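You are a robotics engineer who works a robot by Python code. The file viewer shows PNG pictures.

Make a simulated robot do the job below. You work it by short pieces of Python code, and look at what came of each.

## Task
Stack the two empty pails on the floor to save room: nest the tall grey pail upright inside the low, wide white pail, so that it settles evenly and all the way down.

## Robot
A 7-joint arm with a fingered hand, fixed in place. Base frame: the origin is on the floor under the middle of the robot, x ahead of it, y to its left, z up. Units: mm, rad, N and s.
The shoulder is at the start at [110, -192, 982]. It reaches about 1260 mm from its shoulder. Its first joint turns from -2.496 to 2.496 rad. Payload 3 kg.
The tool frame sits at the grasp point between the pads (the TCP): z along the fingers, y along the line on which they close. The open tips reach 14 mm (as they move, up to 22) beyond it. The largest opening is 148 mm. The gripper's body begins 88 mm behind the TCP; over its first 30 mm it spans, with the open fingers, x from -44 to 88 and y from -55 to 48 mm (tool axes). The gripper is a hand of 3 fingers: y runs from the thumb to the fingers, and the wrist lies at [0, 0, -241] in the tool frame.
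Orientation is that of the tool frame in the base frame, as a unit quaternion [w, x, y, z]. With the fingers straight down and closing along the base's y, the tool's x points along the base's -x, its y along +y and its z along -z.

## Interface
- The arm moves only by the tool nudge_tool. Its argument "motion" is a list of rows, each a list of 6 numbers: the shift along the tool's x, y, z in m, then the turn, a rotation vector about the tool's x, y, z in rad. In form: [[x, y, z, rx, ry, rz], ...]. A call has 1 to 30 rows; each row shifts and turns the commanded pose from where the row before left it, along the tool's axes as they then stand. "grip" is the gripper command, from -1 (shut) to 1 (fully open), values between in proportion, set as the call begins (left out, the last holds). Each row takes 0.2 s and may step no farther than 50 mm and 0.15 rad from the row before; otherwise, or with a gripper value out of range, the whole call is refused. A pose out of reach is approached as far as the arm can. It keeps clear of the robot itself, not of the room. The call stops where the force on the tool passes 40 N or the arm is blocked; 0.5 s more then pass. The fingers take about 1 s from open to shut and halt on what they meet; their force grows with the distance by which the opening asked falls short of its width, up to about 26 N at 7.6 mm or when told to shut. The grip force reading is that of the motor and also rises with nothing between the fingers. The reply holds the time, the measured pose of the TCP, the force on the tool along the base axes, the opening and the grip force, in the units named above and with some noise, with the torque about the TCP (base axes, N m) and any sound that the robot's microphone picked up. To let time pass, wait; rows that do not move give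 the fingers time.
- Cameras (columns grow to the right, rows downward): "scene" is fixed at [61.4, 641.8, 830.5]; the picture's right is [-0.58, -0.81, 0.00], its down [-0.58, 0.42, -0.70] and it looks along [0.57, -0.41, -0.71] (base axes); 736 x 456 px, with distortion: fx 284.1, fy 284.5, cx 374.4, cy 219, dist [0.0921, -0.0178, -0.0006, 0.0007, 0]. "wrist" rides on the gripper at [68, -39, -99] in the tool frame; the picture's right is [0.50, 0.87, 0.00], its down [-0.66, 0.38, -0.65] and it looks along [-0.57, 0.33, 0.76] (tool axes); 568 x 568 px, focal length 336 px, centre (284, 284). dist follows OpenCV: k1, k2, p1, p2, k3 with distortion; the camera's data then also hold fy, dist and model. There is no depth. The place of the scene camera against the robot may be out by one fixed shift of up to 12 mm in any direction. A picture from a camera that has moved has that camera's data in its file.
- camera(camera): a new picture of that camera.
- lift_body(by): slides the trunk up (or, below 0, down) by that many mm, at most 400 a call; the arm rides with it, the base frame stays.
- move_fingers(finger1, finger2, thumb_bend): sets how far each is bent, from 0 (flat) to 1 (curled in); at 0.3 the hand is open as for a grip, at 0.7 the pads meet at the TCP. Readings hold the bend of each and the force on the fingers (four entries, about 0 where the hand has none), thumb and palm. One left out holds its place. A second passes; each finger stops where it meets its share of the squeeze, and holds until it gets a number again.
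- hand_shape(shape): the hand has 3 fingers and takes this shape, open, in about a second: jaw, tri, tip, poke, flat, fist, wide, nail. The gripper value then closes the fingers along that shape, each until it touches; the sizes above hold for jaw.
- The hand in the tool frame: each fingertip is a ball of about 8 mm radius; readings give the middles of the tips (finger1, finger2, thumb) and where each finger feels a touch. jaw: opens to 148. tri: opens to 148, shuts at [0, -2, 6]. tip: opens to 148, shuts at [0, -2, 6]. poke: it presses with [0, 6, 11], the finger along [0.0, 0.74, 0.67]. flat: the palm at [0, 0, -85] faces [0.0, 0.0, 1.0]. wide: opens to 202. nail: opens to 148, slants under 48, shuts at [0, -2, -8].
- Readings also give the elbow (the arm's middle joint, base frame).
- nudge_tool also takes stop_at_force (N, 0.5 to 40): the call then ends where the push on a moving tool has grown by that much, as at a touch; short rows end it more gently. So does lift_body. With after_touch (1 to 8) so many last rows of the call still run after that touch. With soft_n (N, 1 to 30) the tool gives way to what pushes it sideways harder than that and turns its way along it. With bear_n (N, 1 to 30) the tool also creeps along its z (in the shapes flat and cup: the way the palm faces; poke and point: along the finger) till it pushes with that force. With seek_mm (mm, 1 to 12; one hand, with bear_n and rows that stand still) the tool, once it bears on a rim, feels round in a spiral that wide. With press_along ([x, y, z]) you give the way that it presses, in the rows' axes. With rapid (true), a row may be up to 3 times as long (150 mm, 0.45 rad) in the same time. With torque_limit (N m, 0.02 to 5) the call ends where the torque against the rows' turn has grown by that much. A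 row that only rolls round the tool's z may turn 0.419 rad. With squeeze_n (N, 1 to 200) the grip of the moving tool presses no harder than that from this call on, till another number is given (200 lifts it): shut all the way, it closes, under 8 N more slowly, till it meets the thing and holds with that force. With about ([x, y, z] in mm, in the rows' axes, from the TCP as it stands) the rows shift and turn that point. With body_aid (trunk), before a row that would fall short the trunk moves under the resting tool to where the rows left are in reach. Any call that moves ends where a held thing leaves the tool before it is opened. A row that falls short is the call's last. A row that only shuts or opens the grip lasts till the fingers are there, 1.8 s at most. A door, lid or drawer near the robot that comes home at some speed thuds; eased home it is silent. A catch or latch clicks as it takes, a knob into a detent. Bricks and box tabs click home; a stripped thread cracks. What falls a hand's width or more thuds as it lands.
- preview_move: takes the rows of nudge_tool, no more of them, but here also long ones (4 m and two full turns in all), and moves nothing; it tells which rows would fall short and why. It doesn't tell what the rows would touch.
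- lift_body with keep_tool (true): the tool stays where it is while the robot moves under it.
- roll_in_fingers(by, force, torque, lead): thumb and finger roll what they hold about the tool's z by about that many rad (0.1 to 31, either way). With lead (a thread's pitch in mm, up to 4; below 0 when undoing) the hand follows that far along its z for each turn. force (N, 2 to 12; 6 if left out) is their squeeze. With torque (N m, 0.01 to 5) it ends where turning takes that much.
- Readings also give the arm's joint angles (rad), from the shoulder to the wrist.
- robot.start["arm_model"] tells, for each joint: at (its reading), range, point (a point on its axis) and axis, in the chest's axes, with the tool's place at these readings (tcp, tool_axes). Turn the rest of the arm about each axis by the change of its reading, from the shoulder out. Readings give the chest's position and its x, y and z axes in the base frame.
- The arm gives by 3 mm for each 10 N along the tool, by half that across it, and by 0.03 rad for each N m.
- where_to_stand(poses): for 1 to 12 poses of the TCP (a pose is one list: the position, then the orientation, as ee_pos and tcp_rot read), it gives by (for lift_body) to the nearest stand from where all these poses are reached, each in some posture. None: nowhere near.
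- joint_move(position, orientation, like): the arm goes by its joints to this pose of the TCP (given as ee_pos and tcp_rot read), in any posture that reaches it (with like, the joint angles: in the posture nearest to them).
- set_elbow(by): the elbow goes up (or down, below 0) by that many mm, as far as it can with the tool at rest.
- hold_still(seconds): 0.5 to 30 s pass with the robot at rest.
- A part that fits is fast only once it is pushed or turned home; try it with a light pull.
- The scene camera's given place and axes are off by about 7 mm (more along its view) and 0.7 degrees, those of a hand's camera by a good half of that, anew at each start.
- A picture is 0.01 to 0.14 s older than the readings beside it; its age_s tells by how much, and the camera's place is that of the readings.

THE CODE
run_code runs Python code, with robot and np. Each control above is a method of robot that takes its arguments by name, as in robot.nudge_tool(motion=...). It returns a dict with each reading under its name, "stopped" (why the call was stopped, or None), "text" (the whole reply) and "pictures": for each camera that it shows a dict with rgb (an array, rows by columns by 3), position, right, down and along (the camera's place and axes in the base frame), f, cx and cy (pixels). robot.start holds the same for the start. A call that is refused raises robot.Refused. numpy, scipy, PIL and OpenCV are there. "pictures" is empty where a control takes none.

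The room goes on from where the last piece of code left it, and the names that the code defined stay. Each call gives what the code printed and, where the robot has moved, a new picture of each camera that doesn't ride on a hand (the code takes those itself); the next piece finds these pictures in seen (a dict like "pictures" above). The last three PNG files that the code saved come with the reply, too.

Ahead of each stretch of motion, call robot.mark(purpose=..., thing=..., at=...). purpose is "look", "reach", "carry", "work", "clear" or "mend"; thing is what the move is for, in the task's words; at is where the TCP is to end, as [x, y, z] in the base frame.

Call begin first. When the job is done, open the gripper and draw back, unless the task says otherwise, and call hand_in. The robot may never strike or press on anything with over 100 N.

Request:
begin()

```text
The code runs in /workdir/runs/start0.
clock: 0.0
ee_pos: [892.5, -147.1, 439.3]
tcp_rot: [0.0, 0.0, 1.0, 0.001]
wrist_force: [0.1, 0.4, -0.1]
wrist_torque: [-0.01, -0.01, 0.02]
opening: 147.7
gripper_force: 0.1
shape: jaw
bend: [0.3, 0.3, 0.3]
finger forces: [0.0, 0.0, 0.0, 0.1, 0.0, 0.1]
fingertips: [[70.8, 41.3, 6.2], [-70.3, 41.1, 6.2], [-0.1, -82.6, 5.8]]
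joint angles: [0.592, 0.457, -0.443, 0.084, -0.157, -0.592, -1.316]
elbow: [637.9, -210.0, 746.7]
trunk travel left (down, up): [-100.0, 790.0]
chest position: [1.2, -1.9, 897.6]
chest axes: [[1.0, 0.0002, -0.0023], [-0.0002, 1.0, 0.0014], [0.0023, -0.0014, 1.0]]
at 0 s; pictures: scene
```

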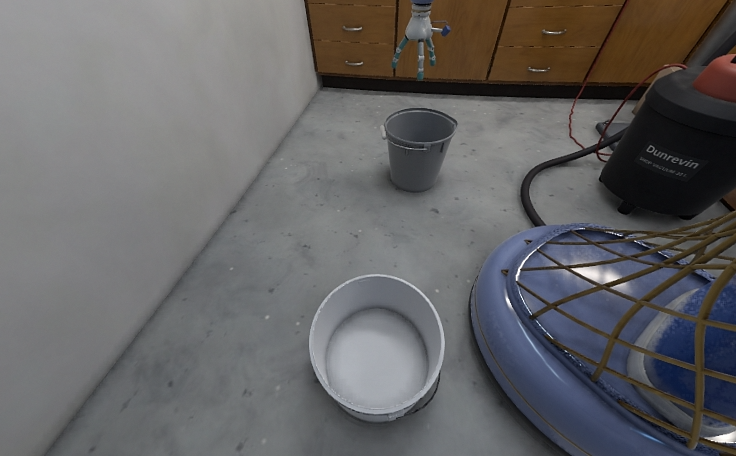

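```python
from PIL import Image
import cv2, json
print(robot.start.keys())
print(robot.start['arm_model'])
s=robot.camera(camera='scene'); w=robot.camera(camera='wrist')
S0=s['pictures']['scene']; W0=w['pictures']['wrist']
for p in (S0,W0):
    print({k:v for k,v in p.items() if k!='rgb'})
Image.fromarray(W0['rgb']).resize((1136,1136),Image.LANCZOS).save('w0.png')
Image.fromarray(S0['rgb']).crop((360,90,480,200)).resize((1080,990),Image.BICUBIC).save('s_grey.png')
Image.fromarray(S0['rgb']).crop((290,260,470,440)).resize((1080,1080),Image.BICUBIC).save('s_white.png')
print(w['text'])
```

```text
dict_keys(['stopped', 'text', 'clock', 'ee_pos', 'tcp_rot', 'wrist_force', 'wrist_torque', 'opening', 'gripper_force', 'shape', 'bend', 'finger forces', 'fingertips', 'joint angles', 'elbow', 'trunk travel left (down, up)', 'chest position', 'chest axes', 'pictures', 'arm_model'])
{'at': [0.59236, 0.45763, -0.44419, 0.08343, -0.15708, -0.59149, -1.31668], 'range': [[-2.46091, 2.46091], [-0.41888, 0.64577], [-0.62832, 0.62832], [-0.29671, 0.64577], [-2.86234, 2.86234], [-0.68068, 0.68068], [-3.00197, 3.00197]], 'point': [[107.8, -190.6, 85.6], [189.7, -245.8, -119.0], [332.0, -300.3, -148.3], [635.9, -210.9, -148.0], [711.3, -191.3, -131.6], [890.0, -145.1, -213.4], [890.2, -145.2, -273.4]], 'axis': [[0.0023, -0.0014, -1.0], [-1.675, -2.4888, -0.0003], [-0.3215, 0.2166, -1.9621], [1.1173, -3.7934, -0.6017], [0.9471, 0.2463, 0.2056], [0.7535, -2.9038, 0.008], [0.0038, -0.0018, -1.0]], 'slides': [False, False, False, False, False, False, False], 'tcp': [890.9, -145.5, -454.1], 'tool_axes': [[-1.0, 0.0002, -0.0038], [0.0002, 1.0, -0.0018], [0.0038, -0.0018, -1.0]]}
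{'position': array([ 61.4, 641.8, 830.5]), 'right': array([-0.5828, -0.8126,  0.    ]), 'down': array([-0.5806,  0.4164, -0.6996]), 'along': array([ 0.5685, -0.4078, -0.7145]), 'f': 284.1, 'cx': 374.4, 'cy': 219.0, 'fy': 284.5, 'dist': array([ 0.0921, -0.0178, -0.0006,  0.0007,  0.    ]), 'model': 'radial', 'age_s': 0.107}
{'position': array([ 824. , -185.1,  537.3]), 'right': array([-0.4998,  0.8661,  0.0009]), 'down': array([0.6556, 0.3776, 0.6539]), 'along': array([ 0.5661,  0.3274, -0.7565]), 'f': 336.4, 'cx': 284.0, 'cy': 284.0, 'age_s': 0.043}
taken
at 0 s; pictures: w0.png, s_grey.png, s_white.png
```

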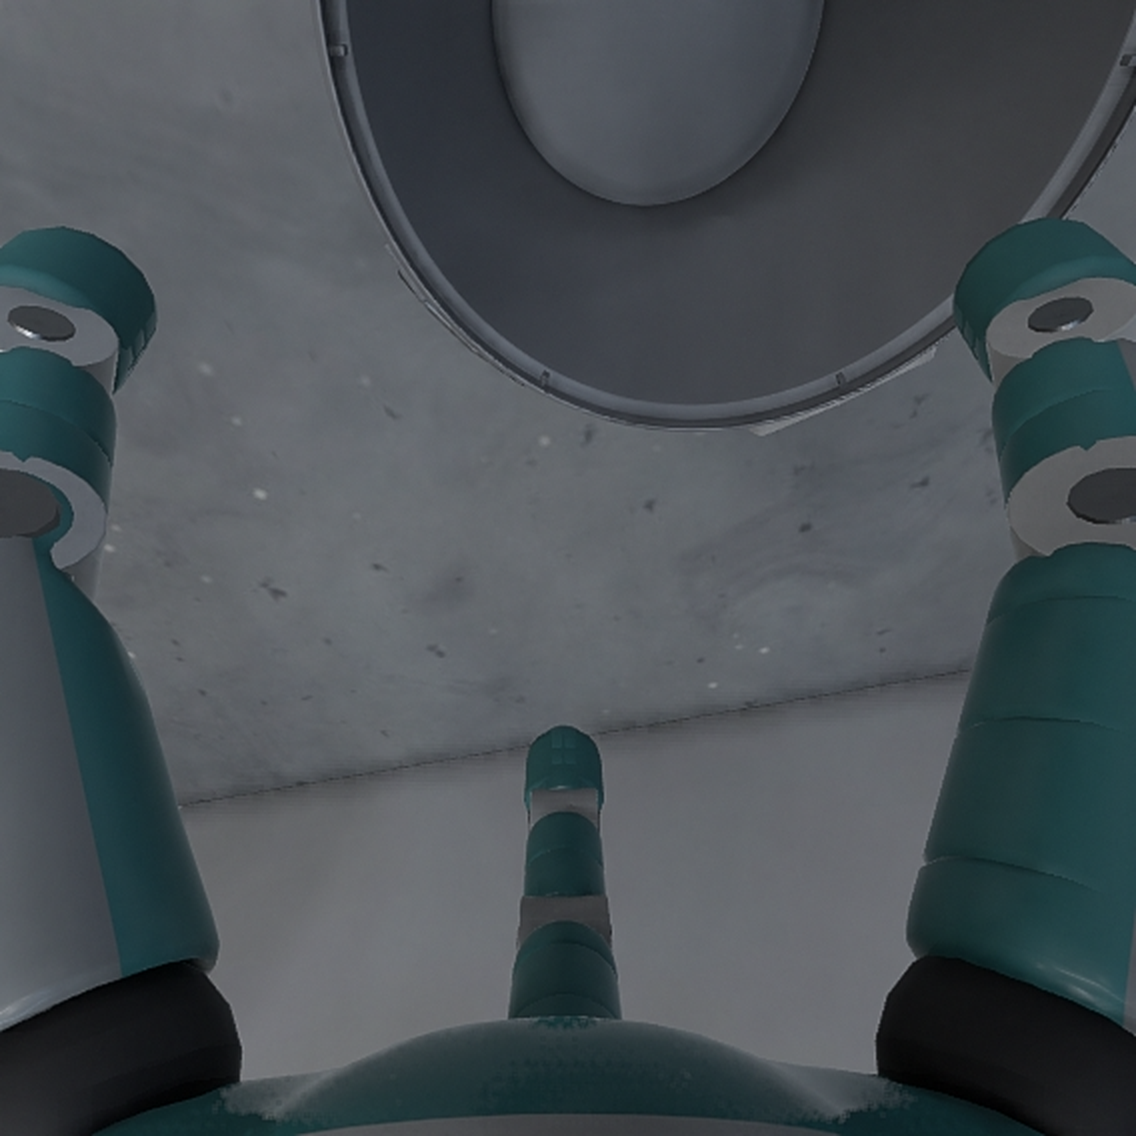

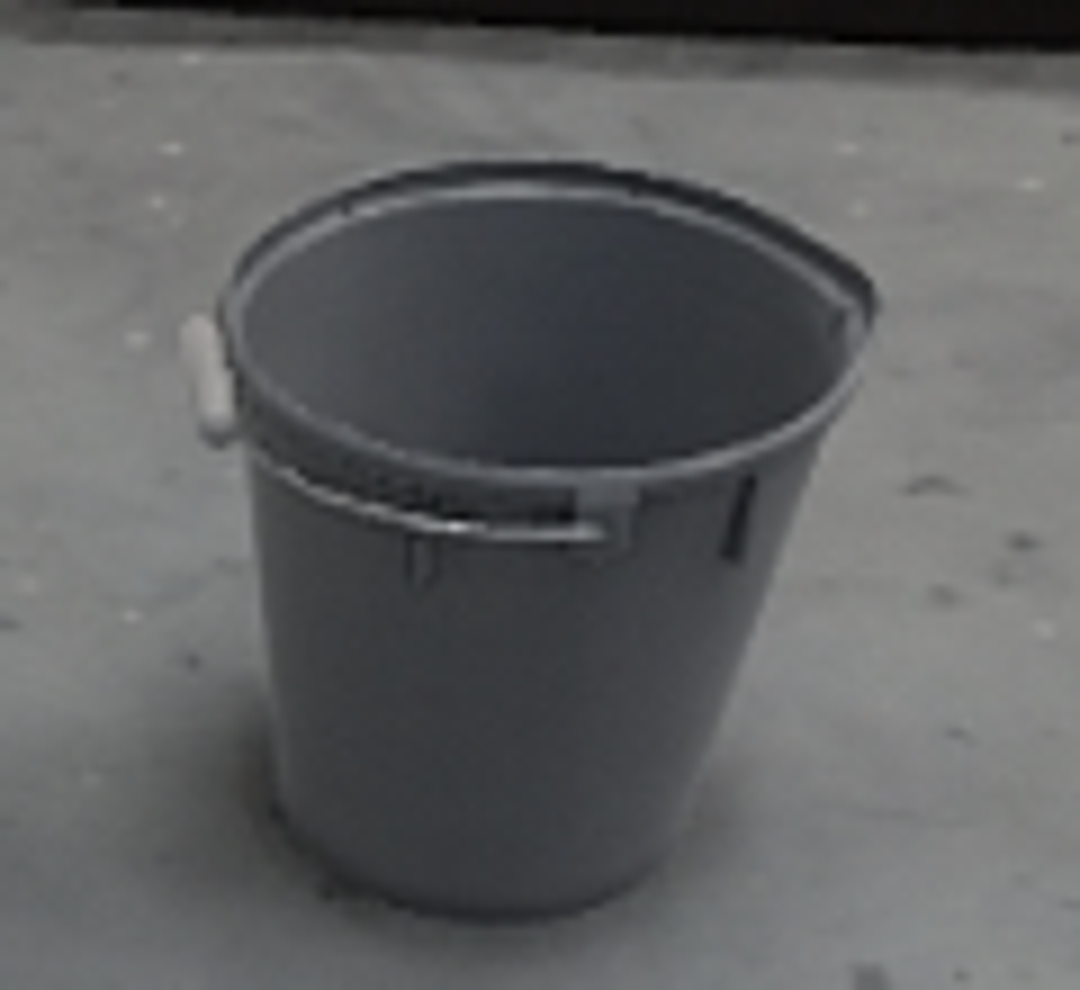

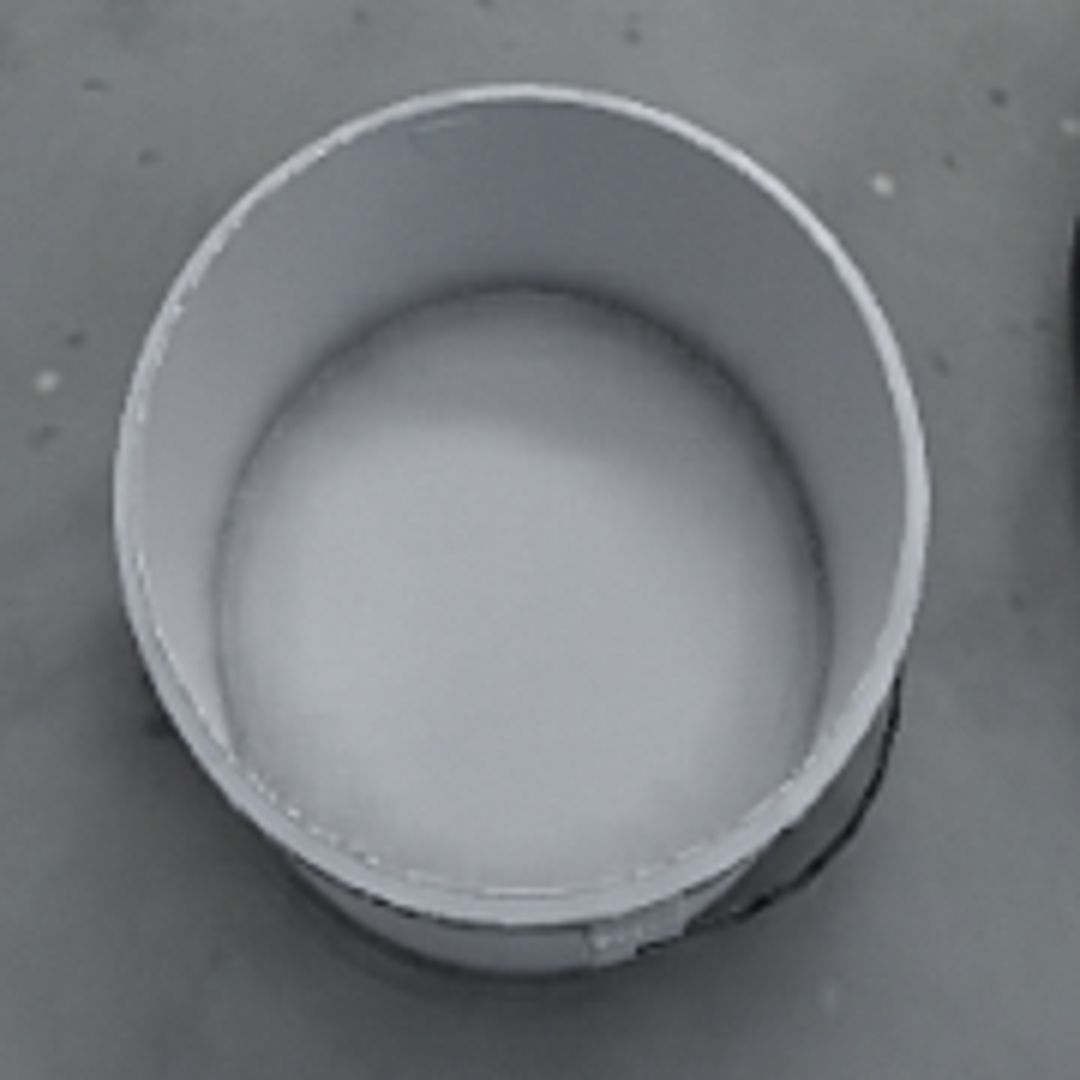

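```python
from scipy.optimize import least_squares
from scipy.spatial.transform import Rotation as Rot
def K(p): return np.array([[p['f'],0,p['cx']],[0,p.get('fy',p['f']),p['cy']],[0,0,1.]])
def D(p): return np.array(p.get('dist',np.zeros(5)),float)
def ray(p,uv):
    uv=np.array(uv,float).reshape(-1,1,2)
    n=cv2.undistortPoints(uv,K(p),D(p)).reshape(-1,2)
    d=n[:,:1]*p['right']+n[:,1:]*p['down']+p['along']
    return d/np.linalg.norm(d,axis=1,keepdims=True)
def onz(p,uv,z):
    d=ray(p,uv); t=(z-p['position'][2])/d[:,2]
    return p['position']+d*t[:,None]
def proj(p,X):
    X=np.array(X,float).reshape(-1,3)-p['position']
    c=np.stack([X@p['right'],X@p['down'],X@p['along']],1)
    return cv2.projectPoints(c,np.zeros(3),np.zeros(3),K(p),D(p))[0].reshape(-1,2)
def fitc(P):
    A=np.c_[2*P[:,0],2*P[:,1],np.ones(len(P))]; b=(P[:,:2]**2).sum(1)
    x=np.linalg.lstsq(A,b,rcond=None)[0]; r=np.sqrt(x[2]+x[0]**2+x[1]**2)
    return np.round([x[0],x[1],r,np.std(np.linalg.norm(P[:,:2]-x[:2],axis=1)-r)],1)
g=lambda L:(np.array(L)+.5)/9-.5+[360,90]
wh=lambda L:(np.array(L)+.5)/6-.5+[290,260]
wr=lambda L:(np.array(L)+.5)/2-.5
g_in=g([(242,330),(270,275),(350,225),(450,200),(530,197),(620,208),(720,242),(800,292),(846,345),(820,395),(760,437),(680,460),(590,468),(500,464),(400,442),(310,402),(260,362)])
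g_bot=g([(280,812),(320,862),(400,903),(500,920),(580,908),(650,872),(685,830)])
w_in=wr([(347,0),(352,70),(375,160),(420,250),(480,320),(550,370),(620,396),(700,404),(780,394),(860,364),(940,308),(1040,200),(1100,95),(1130,10)])
w_bot=wr([(493,0),(497,60),(525,135),(580,187),(645,206),(720,185),(785,122),(815,55),(823,0)])
for z in range(200,300,10):
    print(z,fitc(onz(S0,g_in,z)),fitc(onz(W0,w_in,z)))
for z in (0,5,10): print('bot',z,fitc(onz(S0,g_bot,z)),fitc(onz(W0,w_bot,z)))
wo=wh([(115,490),(135,375),(200,255),(300,160),(400,105),(520,84),(640,103),(760,170),(860,280),(915,400),(930,510),(905,650),(840,770)])
wi=wh([(135,490),(155,375),(215,262),(310,172),(405,118),(520,99),(635,117),(750,182),(845,290),(897,405),(908,510),(885,635),(815,750),(700,848),(530,888),(380,858),(250,775),(165,640)])
wb=wh([(218,600),(240,480),(310,370),(410,308),(525,287),(640,310),(740,380),(810,490),(832,610),(822,710)])
wob=wh([(310,875),(400,940),(520,973),(600,965)])
for z in range(120,220,10): print(z,fitc(onz(S0,wo,z)),fitc(onz(S0,wi,z)))
for z in (0,5,10): print('bot',z,fitc(onz(S0,wb,z)),fitc(onz(S0,np.r_[wb,wob],z)))
```

```text
200 [ 921.7 -223.7  139.6    4.8] [ 809.  -116.8  153.3    1.3]
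210 [ 908.  -210.   137.4    4.8] [ 809.4 -118.8  148.7    1.2]
220 [ 894.4 -196.2  135.2    4.7] [ 809.8 -120.8  144.2    1.2]
230 [ 880.7 -182.5  133.     4.6] [ 810.3 -122.8  139.6    1.1]
240 [ 867.1 -168.8  130.8    4.5] [ 810.7 -124.9  135.1    1.1]
250 [ 853.4 -155.   128.5    4.4] [ 811.2 -126.9  130.5    1.1]
260 [ 839.8 -141.3  126.3    4.4] [ 811.6 -128.9  126.     1. ]
270 [ 826.1 -127.6  124.1    4.3] [ 812.1 -130.9  121.5    1. ]
280 [ 812.5 -113.9  121.9    4.2] [ 812.5 -133.   116.9    1. ]
290 [ 798.9 -100.1  119.7    4.1] [ 813.  -135.   112.4    0.9]
bot 0 [ 8.436e+02 -1.448e+02  1.086e+02  6.000e-01] [ 8.116e+02 -1.279e+02  1.021e+02  8.000e-01]
bot 5 [ 8.389e+02 -1.401e+02  1.080e+02  6.000e-01] [ 8.117e+02 -1.284e+02  1.011e+02  8.000e-01]
bot 10 [ 8.342e+02 -1.354e+02  1.073e+02  6.000e-01] [ 8.118e+02 -1.289e+02  1.002e+02  8.000e-01]
120 [305.  460.2 165.9   1.2] [305.5 460.1 157.4   1.1]
130 [301.6 462.8 163.5   1.2] [302.1 462.7 155.1   1.1]
140 [298.1 465.3 161.2   1.2] [298.7 465.2 152.9   1.1]
150 [294.7 467.9 158.9   1.1] [295.2 467.8 150.7   1. ]
160 [291.3 470.4 156.5   1.1] [291.8 470.3 148.5   1. ]
170 [287.9 473.  154.2   1.1] [288.4 472.9 146.3   1. ]
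180 [284.4 475.6 151.9   1.1] [284.9 475.4 144.1   1. ]
190 [281.  478.1 149.5   1.1] [281.5 478.  141.9   1. ]
200 [277.6 480.7 147.2   1.1] [278.1 480.6 139.6   1. ]
210 [274.1 483.2 144.9   1. ] [274.6 483.1 137.4   0.9]
bot 0 [293.1 467.6 140.    1.1] [291.6 469.  141.2   1.4]
bot 5 [291.7 468.6 139.2   1.1] [290.2 470.  140.3   1.4]
bot 10 [290.3 469.7 138.4   1.1] [288.8 471.  139.5   1.3]
at 0 s; pictures: none, as the robot has not moved
```

```python
np.set_printoptions(suppress=True,precision=2,linewidth=150)
def avg(cam,n=8):
    ps=[robot.camera(camera=cam)['pictures'][cam] for _ in range(n)]
    p=dict(ps[-1]); p['rgb']=np.mean([q['rgb'].astype(float) for q in ps],0)
    for k in ('position','right','down','along'): p[k]=np.mean([q[k] for q in ps],0)
    return p
def show(p,name,box=None,s=2,gain=1.0,gam=1.0,pts=None):
    a=np.clip(255*(np.clip(p['rgb']*gain/255.,0,1))**gam,0,255).astype(np.uint8)
    im=Image.fromarray(a)
    if box is None: box=(0,0,a.shape[1],a.shape[0])
    im=im.crop(box); im=im.resize((int(im.width*s),int(im.height*s)),Image.BICUBIC)
    a=np.array(im)
    if pts is not None:
        for P,c in pts:
            for u,v in proj(p,P):
                if abs(u)<5000 and abs(v)<5000:
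                    cv2.circle(a,(int(round((u-box[0]+.5)*s-.5)),int(round((v-box[1]+.5)*s-.5))),2,c,-1)
    Image.fromarray(a).save(name)
S0=avg('scene'); W0=avg('wrist')
show(W0,'a.png',(140,0,568,240),3.2,gain=1.8)
show(S0,'b.png',(375,0,465,90),11,gain=1.3)
show(S0,'c.png',(370,100,470,200),11,gain=1.7)
```

```text
at 0 s; pictures: a.png, b.png, c.png
```

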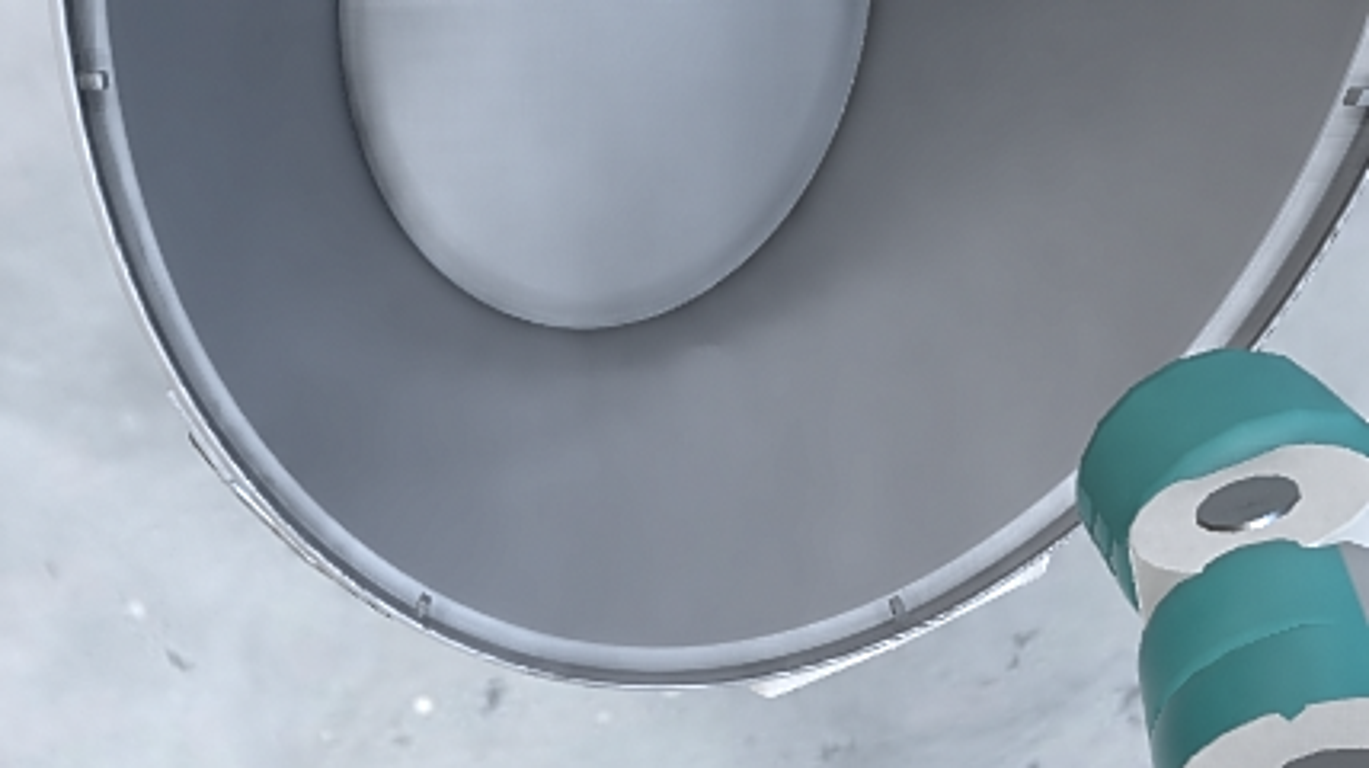

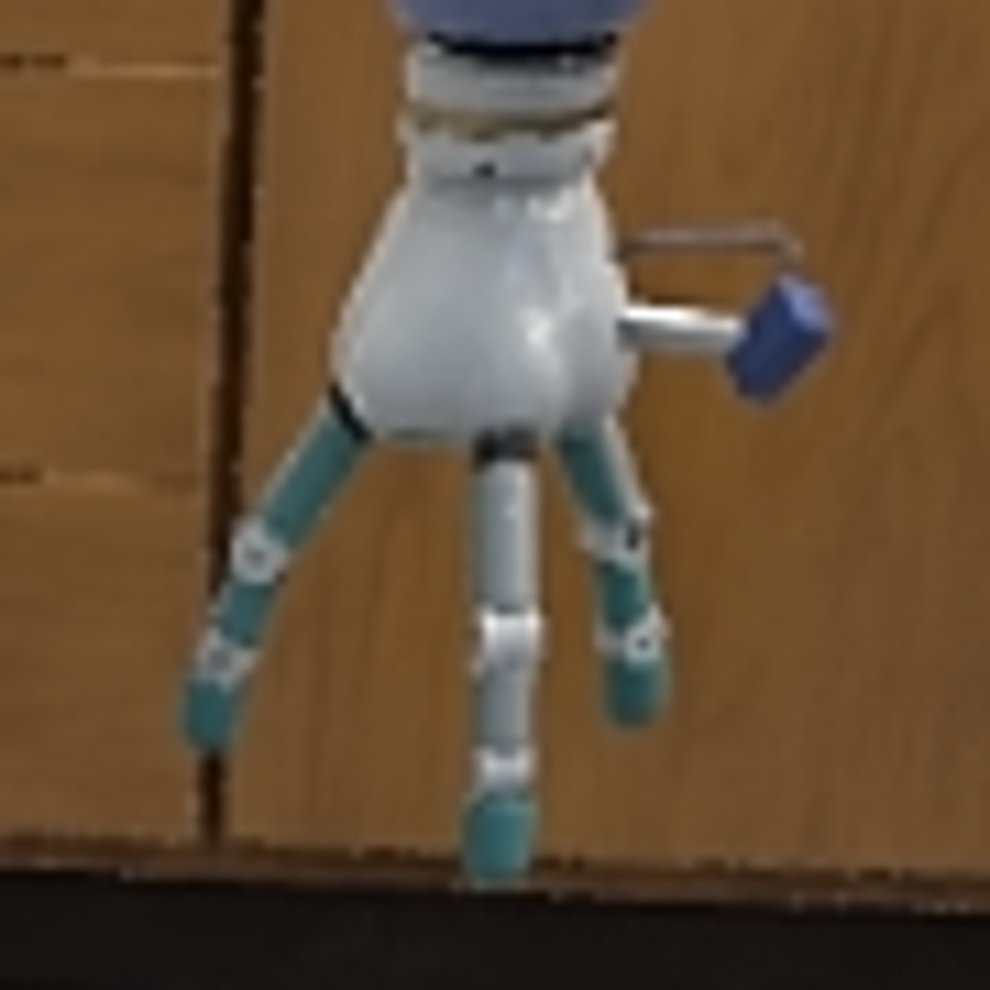

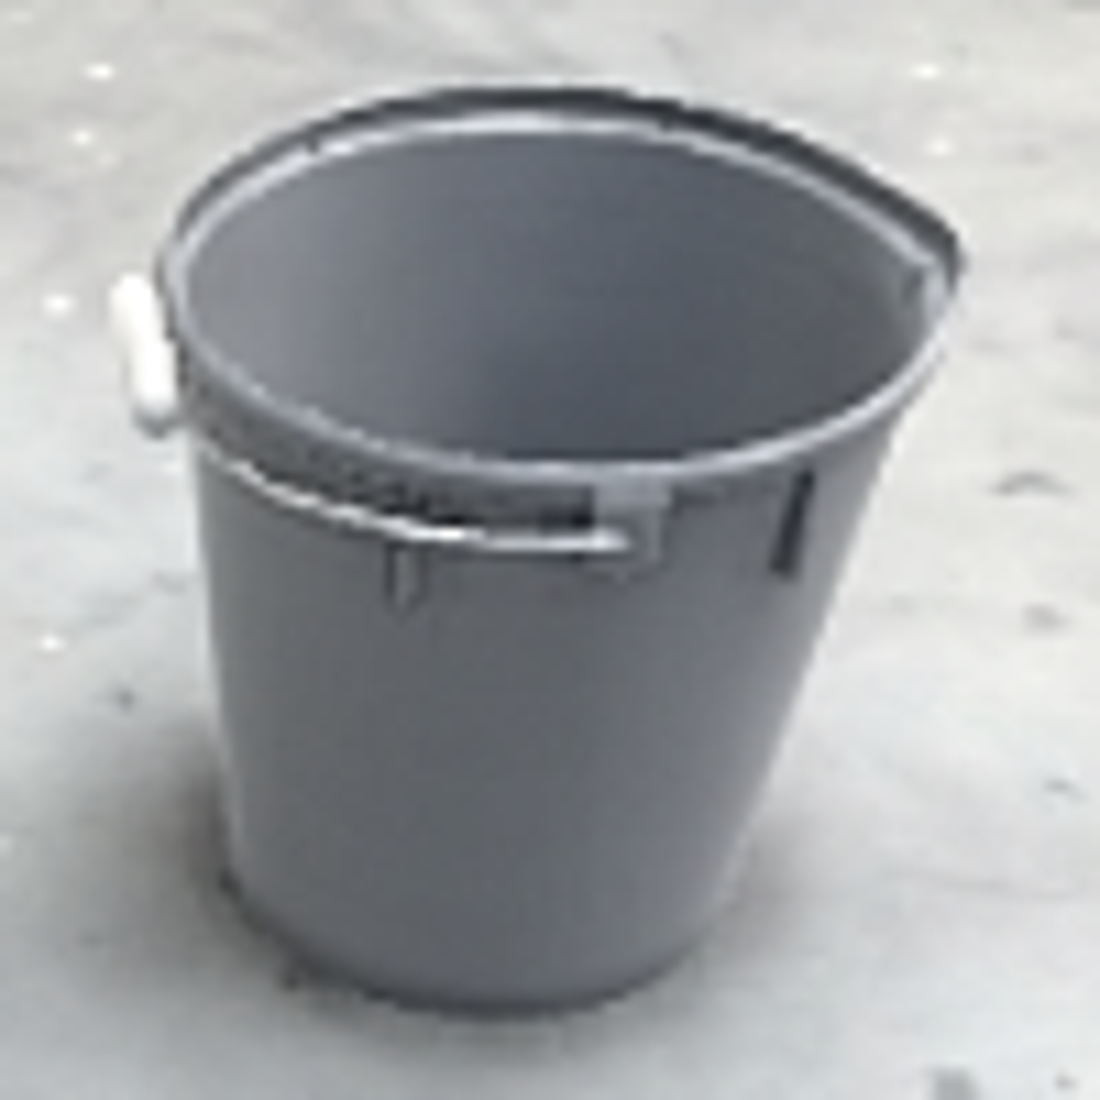

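```python
def pose(r):
    q=r['tcp_rot']; return np.array(r['ee_pos'],float),Rot.from_quat([q[1],q[2],q[3],q[0]]).as_matrix()
p0,R0=pose(w)
tips=p0+np.array(w['fingertips'])@R0.T
print(tips)
b=lambda L:(np.array(L)+.5)/11-.5+[375,0]
c=lambda L:(np.array(L)+.5)/11-.5+[370,100]
a_=lambda L:(np.array(L)+.5)/3.2-.5+[140,0]
print(proj(S0,tips)); print(b([(497,858),(208,728),(635,700)]))
print(proj(W0,tips)*2)
sp_w=wr([(260,494),(544,441),(764,650),(713,685),(206,369),(365,381),(237,421),(273,590),(378,567),(436,650),(650,505),(806,527),(920,483),(588,433)])
P=onz(W0,sp_w,0); print(np.c_[P[:,:2],proj(S0,P)])
sp_s=c([(100,70),(80,135),(58,303),(50,643),(928,70),(938,145),(122,695)])
print(np.c_[sp_s,onz(S0,sp_s,0)[:,:2]])
show(S0,'a.png',(290,70,470,210),7,gain=1.7,pts=[(P,(255,0,0))])
```

```text
Traceback (most recent call last):
  File "code4", line 4, in <module>
    p0,R0=pose(w)
          ~~~~^^^
  File "code4", line 3, in pose
    q=r['tcp_rot']; return np.array(r['ee_pos'],float),Rot.from_quat([q[1],q[2],q[3],q[0]]).as_matrix()
      ~^^^^^^^^^^^
KeyError: 'tcp_rot'
at 0 s; pictures: none, as the robot has not moved
```

```python
p0,R0=pose(robot.start)
tips=p0+np.array(robot.start['fingertips'])@R0.T
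print(tips)
b=lambda L:(np.array(L)+.5)/11-.5+[375,0]
c=lambda L:(np.array(L)+.5)/11-.5+[370,100]
a_=lambda L:(np.array(L)+.5)/3.2-.5+[140,0]
print(proj(S0,tips)); print(b([(497,858),(208,728),(635,700)]))
print(proj(W0,tips)*2)
sp_w=wr([(260,494),(544,441),(764,650),(713,685),(206,369),(365,381),(237,421),(273,590),(378,567),(436,650),(650,505),(806,527),(920,483),(588,433)])
P=onz(W0,sp_w,0); print(np.c_[P[:,:2],proj(S0,P)])
sp_s=c([(100,70),(80,135),(58,303),(50,643),(928,70),(938,145),(122,695)])
print(np.c_[sp_s,onz(S0,sp_s,0)[:,:2]])
show(S0,'a.png',(290,70,470,210),7,gain=1.7,pts=[(P,(255,0,0))])
```

```text
[[ 821.7  -105.79  433.18]
 [ 962.8  -105.99  433.18]
 [ 892.6  -229.69  433.33]]
[[421.2   83.75]
 [396.19  71.73]
 [433.18  69.76]]
[[419.73  77.55]
 [393.45  65.73]
 [432.27  63.18]]
[[1021.71  310.13]
 [ 564.52  761.82]
 [  90.65  307.44]]
[[1292.21 -257.37  376.72  131.14]
 [1104.75  -48.22  365.2   158.24]
 [1221.04  310.76  290.3   171.33]
 [1302.14  298.49  285.69  162.49]
 [1186.19 -327.05  397.61  135.16]
 [1129.88 -207.87  386.93  146.24]
 [1223.04 -293.79  389.01  134.24]
 [1412.82 -214.98  359.09  124.85]
 [1324.41 -127.47  354.86  135.56]
 [1414.02  -24.44  331.06  134.27]
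 [1115.39   75.42  343.54  165.45]
 [1059.58  226.28  322.05  182.14]
 [ 965.94  283.54  320.73  197.74]
 [1077.83  -17.86  363.25  162.72]]
[[ 378.64  105.91 1546.55 -457.36]
 [ 376.82  111.82 1486.4  -399.02]
 [ 374.82  127.09 1336.6  -275.78]
 [ 374.09  158.   1079.84  -86.71]
 [ 453.91  105.91 1253.76 -846.81]
 [ 454.82  112.73 1184.01 -782.36]
 [ 380.64  162.73 1026.54  -89.2 ]]
at 0 s; pictures: a.png
```

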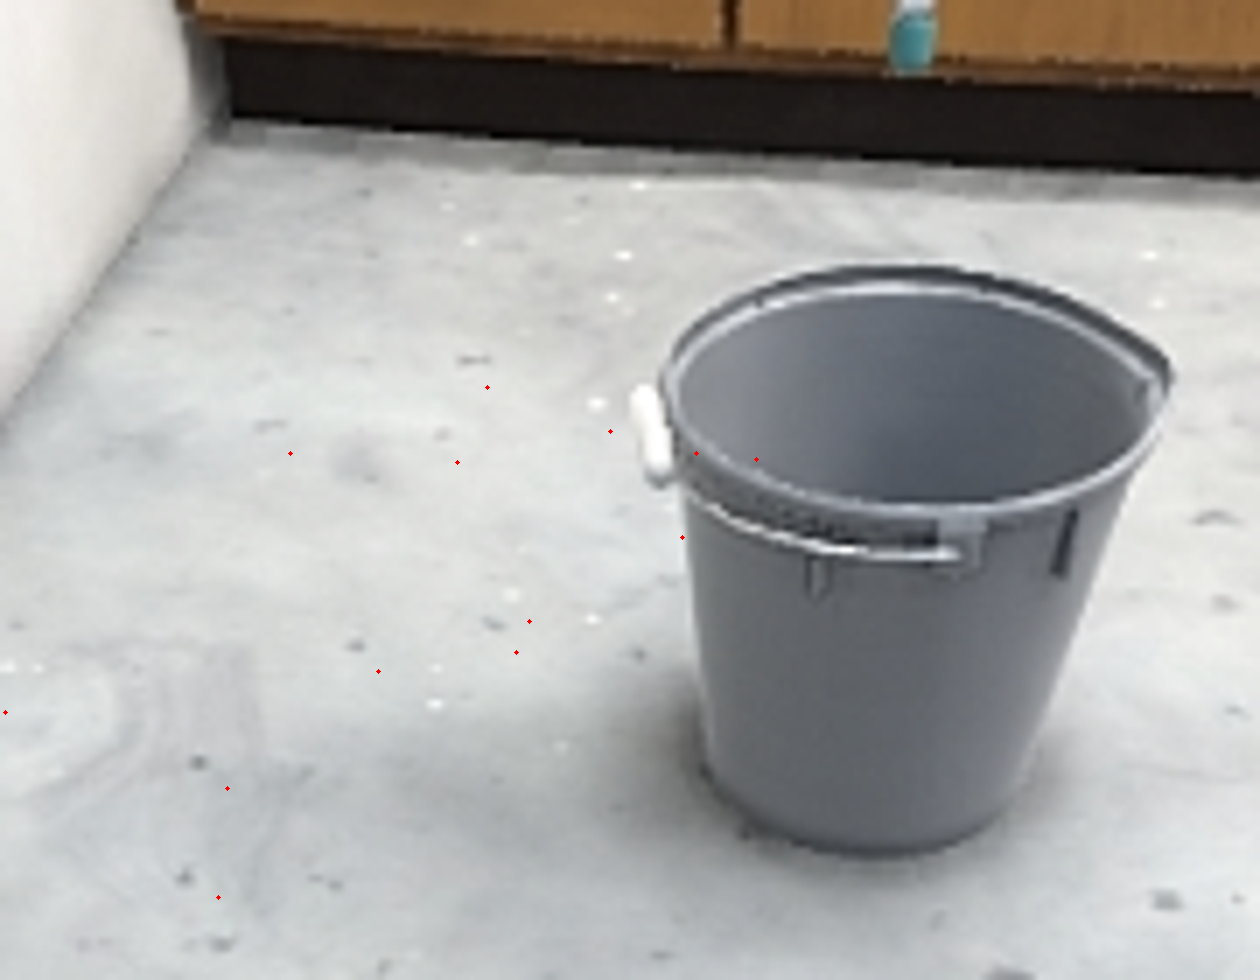

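```python
d7=lambda L:(np.array(L)+.5)/7-.5+[290,70]
mw=wr([(260,494),(544,441),(273,590),(378,567),(436,650),(650,505),(806,527),(920,483),(588,433)])
ms=d7([(597,404),(512,594),(473,359),(443,434),(270,426),(356,645),(198,762),(184,878),(494,624)])
tip_s=b([(497,858),(208,731),(635,701)])
led_w=a_([(107,0),(115,90),(150,230),(210,370),(300,500),(400,582),(520,632),(640,647),(760,638),(880,600),(980,543),(1060,485),(1210,325),(1290,205),(1340,100)])
top_w=a_([(60,0),(75,120),(110,240),(165,370),(480,662),(560,681),(660,688),(740,683),(1280,322),(1340,230)])
led_s=c([(186,290),(215,232),(280,182),(370,147),(460,133),(540,131),(640,140),(740,168)])
top_s=c([(160,275),(185,205),(260,140),(360,102),(460,87),(550,85),(650,95),(740,117)])
topn_s=c([(200,365),(280,418),(380,452),(480,468),(580,471),(700,462)])
bot_s=c([(230,880),(280,950),(380,1000),(480,1020),(580,1010),(670,970),(720,915)])
def corr(p,x):
    q=dict(p); Rm=Rot.from_rotvec(x[:3]).as_matrix()
    for k in ('right','down','along'): q[k]=Rm@p[k]
    q['position']=p['position']+x[3:6]; return q
def cres(p,uv,cx,cy,r,z):
    th=np.linspace(0,2*np.pi,1440); C=proj(p,np.c_[cx+r*np.cos(th),cy+r*np.sin(th),0*th+z])
    P=onz(p,uv,z); sg=np.sign(np.hypot(P[:,0]-cx,P[:,1]-cy)-r)
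    out=[]
    for u,s_ in zip(uv,sg):
        i=np.argmin(((C-u)**2).sum(1)); t=C[(i+1)%1439]-C[i-1]; t/=np.linalg.norm(t)
        dd=u-C[i]; out.append(s_*abs(dd[0]*t[1]-dd[1]*t[0]))
    return np.array(out)
def res(x):
    S=corr(S0,x[:6]); W=corr(W0,x[6:12]); cx,cy,rl,zl,rt,zt,rb=x[12:19]; wx,wy,wro,wri,wz,wrb=x[19:25]
    r=[x[:3]/0.009,x[3:6]/7,x[6:9]/0.005,x[9:12]/3]
    r.append(((proj(S,onz(W,mw,0))-ms)/0.4).ravel())
    r.append(((proj(S,tips)-tip_s)/0.6).ravel())
    r+= [cres(W,led_w,cx,cy,rl,zl)/0.7,cres(W,top_w,cx,cy,rt,zt)/0.7,cres(S,led_s,cx,cy,rl,zl)/.5,cres(S,top_s,cx,cy,rt,zt)/.6,cres(S,topn_s,cx,cy,rt-1,zt)/1.,cres(S,bot_s,cx,cy,rb,1)/.6,cres(W,w_bot,cx,cy,rb-2,4)/1.]
    r+= [cres(S,wo,wx,wy,wro,wz)/.5,cres(S,wi,wx,wy,wri,wz)/.5,cres(S,wb,wx,wy,wrb-2,4)/.6,cres(S,wob,wx,wy,wrb,1)/.6]
    return np.concatenate(r)
x0=np.r_[np.zeros(12),812,-130,121,265,128,278,103,290,470,156,148,165,141]
o=least_squares(res,x0,x_scale=np.r_[[.01]*3,[5]*3,[.01]*3,[5]*16],diff_step=None)
X=o.x; print(np.degrees(X[:3]),X[3:6],np.degrees(X[6:9]),X[9:12]); print(X[12:19],X[19:]); print(np.sqrt(np.mean(o.fun**2)))
print(np.sqrt(np.diag(np.linalg.inv(o.jac.T@o.jac)))[12:])
Sc=corr(S0,X[:6]); Wc=corr(W0,X[6:12])
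cx,cy,rl,zl,rt,zt,rb=X[12:19]
def ang(P): return np.c_[np.degrees(np.arctan2(P[:,1]-cy,P[:,0]-cx)),np.hypot(P[:,0]-cx,P[:,1]-cy)]
print('ribs',ang(onz(Wc,a_([(95,80),(424,605),(896,605),(1355,97)]),zl)))
print('lug/grip',ang(onz(Wc,a_([(175,400),(190,437),(760,692),(1048,565)]),zt-25)))
print('spout',ang(onz(Sc,c([(965,262)]),zt)),'lug',ang(onz(Sc,c([(632,490)]),zt-8)),'ribs',ang(onz(Sc,c([(800,480),(405,490)]),zt-20)))
print('base',onz(Sc,[(472,300),(480,345),(510,400),(560,450),(480,270),(510,238)],60))
print('wall',onz(Sc,[(320,88),(230,213),(50,445)],0))
```

```text
[ 0.54  0.17 -0.15] [-4.11 -6.03 -9.56] [ 0.63 -0.02 -0.22] [0.84 0.31 2.11]
[ 811.77 -122.15  132.03  250.35  137.54  264.18  104.28] [281.26 472.96 153.92 145.82 158.85 139.54]
0.7933006722588567
[2.19 2.   1.08 1.32 1.06 1.21 0.55 3.68 3.81 0.66 0.54 2.01 0.61]
ribs [[-61.05 135.88]
 [ -0.63 135.85]
 [ 59.31 135.44]
 [119.28 135.33]]
lug/grip [[-34.11 147.87]
 [-30.52 150.13]
 [ 43.2  156.51]
 [ 75.25 158.26]]
spout [[-126.7   147.24]] lug [[150.6  134.44]] ribs [[178.98 133.21]
 [117.12 126.06]]
base [[ 227.47  172.84   60.  ]
 [ 133.98  253.82   60.  ]
 [  20.93  294.16   60.  ]
 [ -84.11  285.95   60.  ]
 [ 280.99   73.35   60.  ]
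 [ 308.4  -110.98   60.  ]]
wall [[1951.59 -257.01    0.  ]
 [1071.68  627.12    0.  ]
 [ 565.53 1140.54    0.  ]]
at 0 s; pictures: none, as the robot has not moved
```

```python
G=np.array([812.,-123.]); Wp=np.array([281.,473.])
def toolR(phi,al):
    # phi: where on the rim (deg); thumb outside, fingers inside, tool leaning inward by al
    ph=np.radians(phi); a=np.radians(al)
    inw=-np.array([np.cos(ph),np.sin(ph),0]); up=np.array([0,0,1.])
    z=-up*np.cos(a)+inw*np.sin(a); y=inw*np.cos(a)+up*np.sin(a)
    return np.c_[np.cross(y,z),y,z]
def grasp(C,phi,al,zp=194,r=124.):
    R=toolR(phi,al); ph=np.radians(phi)
    return np.array([C[0]+r*np.cos(ph),C[1]+r*np.sin(ph),zp])-7*R[:,2],R
def quat(R):
    q=Rot.from_matrix(R).as_quat(); return [q[3],q[0],q[1],q[2]]
def rows_of(p,R,poses):
    out=[]
    for q,Q in poses:
        out.append([float(v) for v in np.r_[R.T@(q-p)/1000,Rot.from_matrix(R.T@Q).as_rotvec()]]); p,R=q,Q
    return out
for phi,al in ((202,13),(202,20),(180,13),(270,13)):
    pg,Rg=grasp(G,phi,al); pp,Rp=grasp(Wp,phi+70,al,zp=198)
    up=np.array([0,0,1.])
    ps=[(pg+110*up,Rg),(pg,Rg),(pg+220*up,Rg),(pp+220*up,Rp),(pp,Rp)]
    print(phi,al,pg,pp)
    print(robot.where_to_stand(poses=[list(map(float,np.r_[a,quat(b_)])) for a,b_ in ps])['text'])
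    print(robot.preview_move(motion=rows_of(p0,R0,ps))['text'])
```

```text
202 13 [ 695.57 -170.04  200.82] [285.38 347.5  204.82]
by: 0.0
would fall short: row 4 (row 4: joint 3, 4, 6 at its end (1 is at the shoulder); short by 413.0 mm and 0.768 rad; another posture of the arm reaches the last pose; with body_aid the robot looks for a place from which the rows are in reach)
fingertips at the last pose, as now bent (base frame): [[213.0, 387.0, 207.0], [355.0, 392.0, 207.0], [288.0, 269.0, 180.0]]
202 20 [ 694.81 -170.35  200.58] [285.41 346.68 204.58]
by: 0.0
would fall short: row 4, 5 (row 4: joint 3, 4, 6 at its end (1 is at the shoulder); short by 530.0 mm and 0.977 rad; another posture of the arm reaches the last pose; with body_aid the robot looks for a place from which the rows are in reach)
fingertips at the last pose, as now bent (base frame): [[213.0, 385.0, 212.0], [355.0, 390.0, 212.0], [288.0, 272.0, 170.0]]
180 13 [ 686.43 -123.    200.82] [238.05 355.   204.82]
by: 0.0
would fall short: row 4, 5 (row 4: joint 3, 4 at its end (1 is at the shoulder); short by 422.0 mm and 0.785 rad; another posture of the arm reaches the last pose; with body_aid the robot looks for a place from which the rows are in reach)
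fingertips at the last pose, as now bent (base frame): [[186.0, 419.0, 207.0], [319.0, 370.0, 207.0], [211.0, 282.0, 180.0]]
270 13 [ 812.   -248.57  200.82] [399.   430.05 204.82]
by: 0.0
would fall short: row 4, 5 (row 4: joint 3, 6 at its end (1 is at the shoulder); short by 781.0 mm and 1.204 rad; another posture of the arm reaches the last pose; with body_aid the robot looks for a place from which the rows are in reach)
fingertips at the last pose, as now bent (base frame): [[336.0, 378.0, 207.0], [385.0, 511.0, 207.0], [473.0, 404.0, 180.0]]
at 0 s; pictures: scene
```

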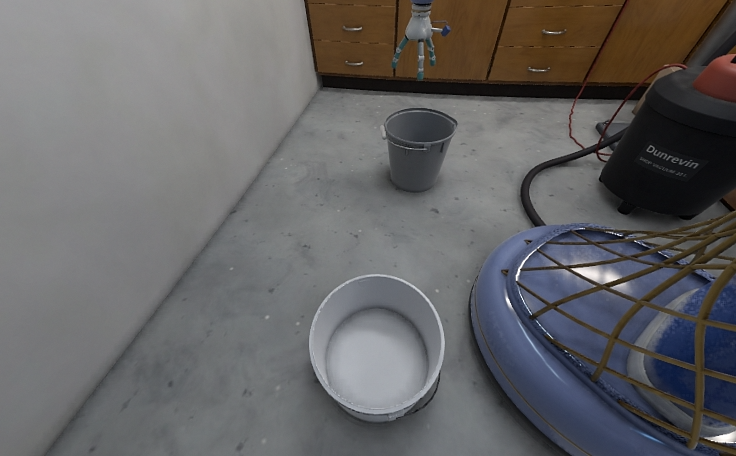

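```python
SH=np.array([110.,-192.]); up=np.array([0,0,1.])
def Rz(a): return Rot.from_rotvec([0,0,a]).as_matrix()
def arc(pa,Ra,pb,Rb,n,bulge=0):
    a=pa[:2]-SH; b_=pb[:2]-SH
    ra,rb_=np.linalg.norm(a),np.linalg.norm(b_); ta,tb=np.arctan2(a[1],a[0]),np.arctan2(b_[1],b_[0])
    rv=Rot.from_matrix(Rb@Ra.T).as_rotvec(); out=[]
    for s_ in np.linspace(0,1,n+1)[1:]:
        r=ra+(rb_-ra)*s_+bulge*np.sin(np.pi*s_); t=ta+(tb-ta)*s_
        out.append((np.r_[SH+r*np.array([np.cos(t),np.sin(t)]),pa[2]+(pb[2]-pa[2])*s_],Rot.from_rotvec(rv*s_).as_matrix()@Ra))
    return out
for phi,al,dphi in ((202,13,70),(202,20,70),(202,13,90),(202,13,110),(180,13,70),(270,13,70)):
    pg,Rg=grasp(G,phi,al); pp,Rp=grasp(Wp,phi+dphi,al,zp=198)
    ps=[(pg+110*up,Rg),(pg,Rg),(pg+220*up,Rg)]+arc(pg+220*up,Rg,pp+220*up,Rp,8)+[(pp+110*up,Rp),(pp,Rp)]
    print(phi,al,dphi,robot.preview_move(motion=rows_of(p0,R0,ps))['text'])
AM=robot.start['arm_model']
def fk(q,dz=0):
    Rm=np.eye(3); t=np.zeros(3)
    for i in range(7):
        ax=np.array(AM['axis'][i]); pt=np.array(AM['point'][i])
        Ri=Rot.from_rotvec(ax*(q[i]-AM['at'][i])).as_matrix()
        t=t+Rm@(pt-Ri@pt); Rm=Rm@Ri
    C=np.array(robot.start['chest axes']).T; cp=np.array(robot.start['chest position'])+[0,0,dz]
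    return cp+C@(Rm@np.array(AM['tcp'])+t), C@Rm@np.array(AM['tool_axes']).T
print(fk(robot.start['joint angles']))
```

```text
202 13 70 every row is in reach
fingertips at the last pose, as now bent (base frame): [[213.0, 387.0, 207.0], [355.0, 392.0, 207.0], [288.0, 269.0, 180.0]]
202 20 70 would fall short: row 11 (row 11: the arm would meet the robot's body; short by 11.0 mm and 0.017 rad; another posture of the arm reaches the last pose; with body_aid the robot looks for a place from which the rows are in reach)
fingertips at the last pose, as now bent (base frame): [[213.0, 385.0, 212.0], [355.0, 390.0, 212.0], [288.0, 272.0, 170.0]]
202 13 90 would fall short: row 9, 10, 11 (row 9: joint 3, 6 at its end (1 is at the shoulder); short by 74.0 mm and 0.175 rad; another posture of the arm reaches the last pose; with body_aid the robot looks for a place from which the rows are in reach)
fingertips at the last pose, as now bent (base frame): [[247.0, 369.0, 207.0], [379.0, 422.0, 207.0], [358.0, 284.0, 180.0]]
202 13 110 would fall short: row 6, 7, 8, 9, 10, 11, 12 (row 6: joint 3, 6 at its end (1 is at the shoulder); short by 10.0 mm and 0.035 rad; another posture of the arm reaches the last pose; with body_aid the robot looks for a place from which the rows are in reach)
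fingertips at the last pose, as now bent (base frame): [[285.0, 363.0, 207.0], [390.0, 458.0, 207.0], [418.0, 322.0, 180.0]]
180 13 70 would fall short: row 11, 12, 13 (row 11: the arm would meet the robot's body; short by 63.0 mm and 0.105 rad; another posture of the arm reaches the last pose; with body_aid the robot looks for a place from which the rows are in reach)
fingertips at the last pose, as now bent (base frame): [[185.0, 419.0, 207.0], [319.0, 370.0, 207.0], [211.0, 282.0, 180.0]]
270 13 70 would fall short: row 7, 8, 9, 10, 11, 12 (row 7: joint 3, 6 at its end (1 is at the shoulder); short by 58.0 mm and 0.087 rad; another posture of the arm reaches the last pose; with body_aid the robot looks for a place from which the rows are in reach)
fingertips at the last pose, as now bent (base frame): [[336.0, 378.0, 207.0], [384.0, 511.0, 207.0], [473.0, 403.0, 180.0]]
(array([ 891.14, -147.33,  440.64]), array([[-1.,  0.,  0.],
       [ 0.,  1.,  0.],
       [-0.,  0., -1.]]))
at 0 s; pictures: scene
```

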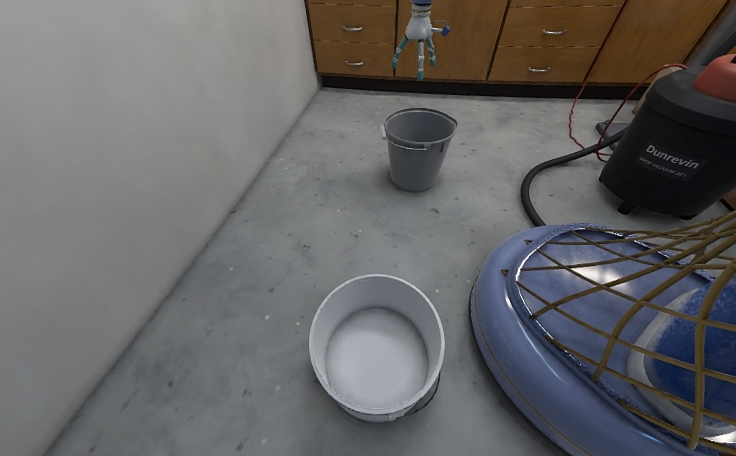

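```python
import re
pg,Rg=grasp(G,202,13)
def short(t): 
    l=t.split('\n')[0]
    return 'ok' if 'every row' in l else re.sub(r' \(1 is at the shoulder\)|; another posture.*|would fall short: ','',l)
for al in (13,20,28):
  for dphi in (60,70,76,82,90):
    pp,Rp=grasp(Wp,202+dphi,al,zp=198); pl,Rl=grasp(G,202,al)
    ps=[(pg+110*up,Rg),(pg,Rg),(pl+200*up,Rl)]+arc(pl+200*up,Rl,pp+195*up,Rp,8)+[(pp+110*up,Rp),(pp,Rp)]
    print(al,dphi,short(robot.preview_move(motion=rows_of(p0,R0,ps))['text']))
```

```text
13 60 row 11, 12, 13 (row 11: the arm would meet the robot's body; short by 31.0 mm and 0.052 rad
13 70 ok
13 76 ok
13 82 ok
13 90 ok
20 60 row 11, 12 (row 11: the arm would meet the robot's body; short by 66.0 mm and 0.105 rad
20 70 row 11 (row 11: the arm would meet the robot's body; short by 8.0 mm and 0.017 rad
20 76 ok
20 82 ok
20 90 ok
28 60 row 11, 12 (row 11: the arm would meet the robot's body; short by 88.0 mm and 0.14 rad
28 70 row 11, 12 (row 11: the arm would meet the robot's body; short by 16.0 mm and 0.035 rad
28 76 ok
28 82 ok
28 90 ok
at 0 s; pictures: scene
```

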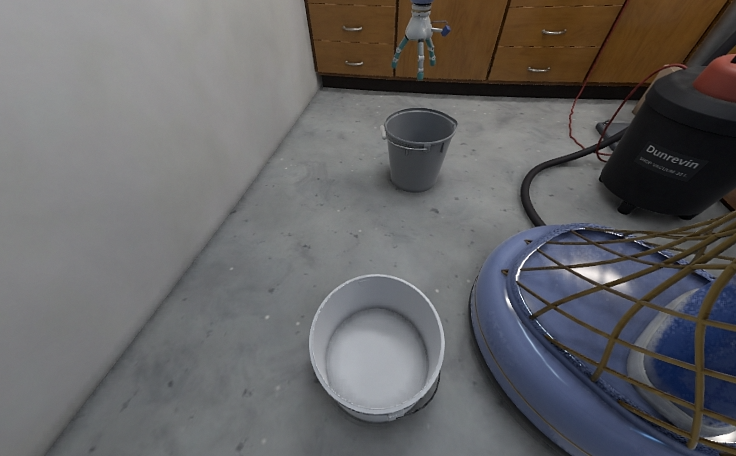

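```python
def ease(n):
    t=np.arange(1,n+1)/n
    v=np.minimum(np.minimum(np.arange(n)+1,n-np.arange(n)),3).astype(float)
    return np.cumsum(v)/v.sum()
def line(pa,Ra,pb,Rb,n):
    rv=Rot.from_matrix(Rb@Ra.T).as_rotvec()
    return [(pa+(pb-pa)*s_,Rot.from_rotvec(rv*s_).as_matrix()@Ra) for s_ in ease(n)]
pre=pg+112*up
ps=line(p0,R0,pre,Rg,12); rows=rows_of(p0,R0,ps)
print(np.abs(np.array(rows)).max(0), short(robot.preview_move(motion=rows)['text']))
robot.mark(purpose='reach',thing='tall grey pail',at=[float(v) for v in pg])
r=robot.nudge_tool(motion=rows,grip=0.3); print(r['text'])
W1=avg('wrist',4); show(W1,'a.png',s=2,gain=1.8)
S1=avg('scene',4); show(S1,'b.png',(370,30,530,200),6,gain=1.5)
```

```text
[0.02 0.02 0.01 0.02 0.01 0.12] ok
clock: 4.5
ee_pos: [695.1, -168.9, 313.1]
tcp_rot: [0.064, 0.555, 0.824, 0.093]
wrist_force: [0.6, 0.8, 1.4]
wrist_torque: [0.01, 0.0, -0.03]
opening: 95.4
gripper_force: 0.1
shape: jaw
bend: [0.44, 0.44, 0.44]
finger forces: [0.0, 0.0, 0.0, 0.0, 0.0, 0.1]
fingertips: [[47.5, 29.0, 5.0], [-47.8, 27.5, 5.7], [0.1, -55.7, 6.3]]
joint angles: [0.236, 0.093, -0.52, 0.499, -0.986, -0.637, -0.951]
elbow: [418.6, -50.7, 549.3]
joints allow a turn about the tool's z of: [4.014, -2.094]
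trunk travel left (down, up): [-100.0, 790.0]
chest position: [2.5, -2.8, 897.0]
chest axes: [[1.0, 0.0, -0.0013], [0.0, 1.0, 0.001], [0.0013, -0.001, 1.0]]
at 4 s; pictures: scene, a.png, b.png
```

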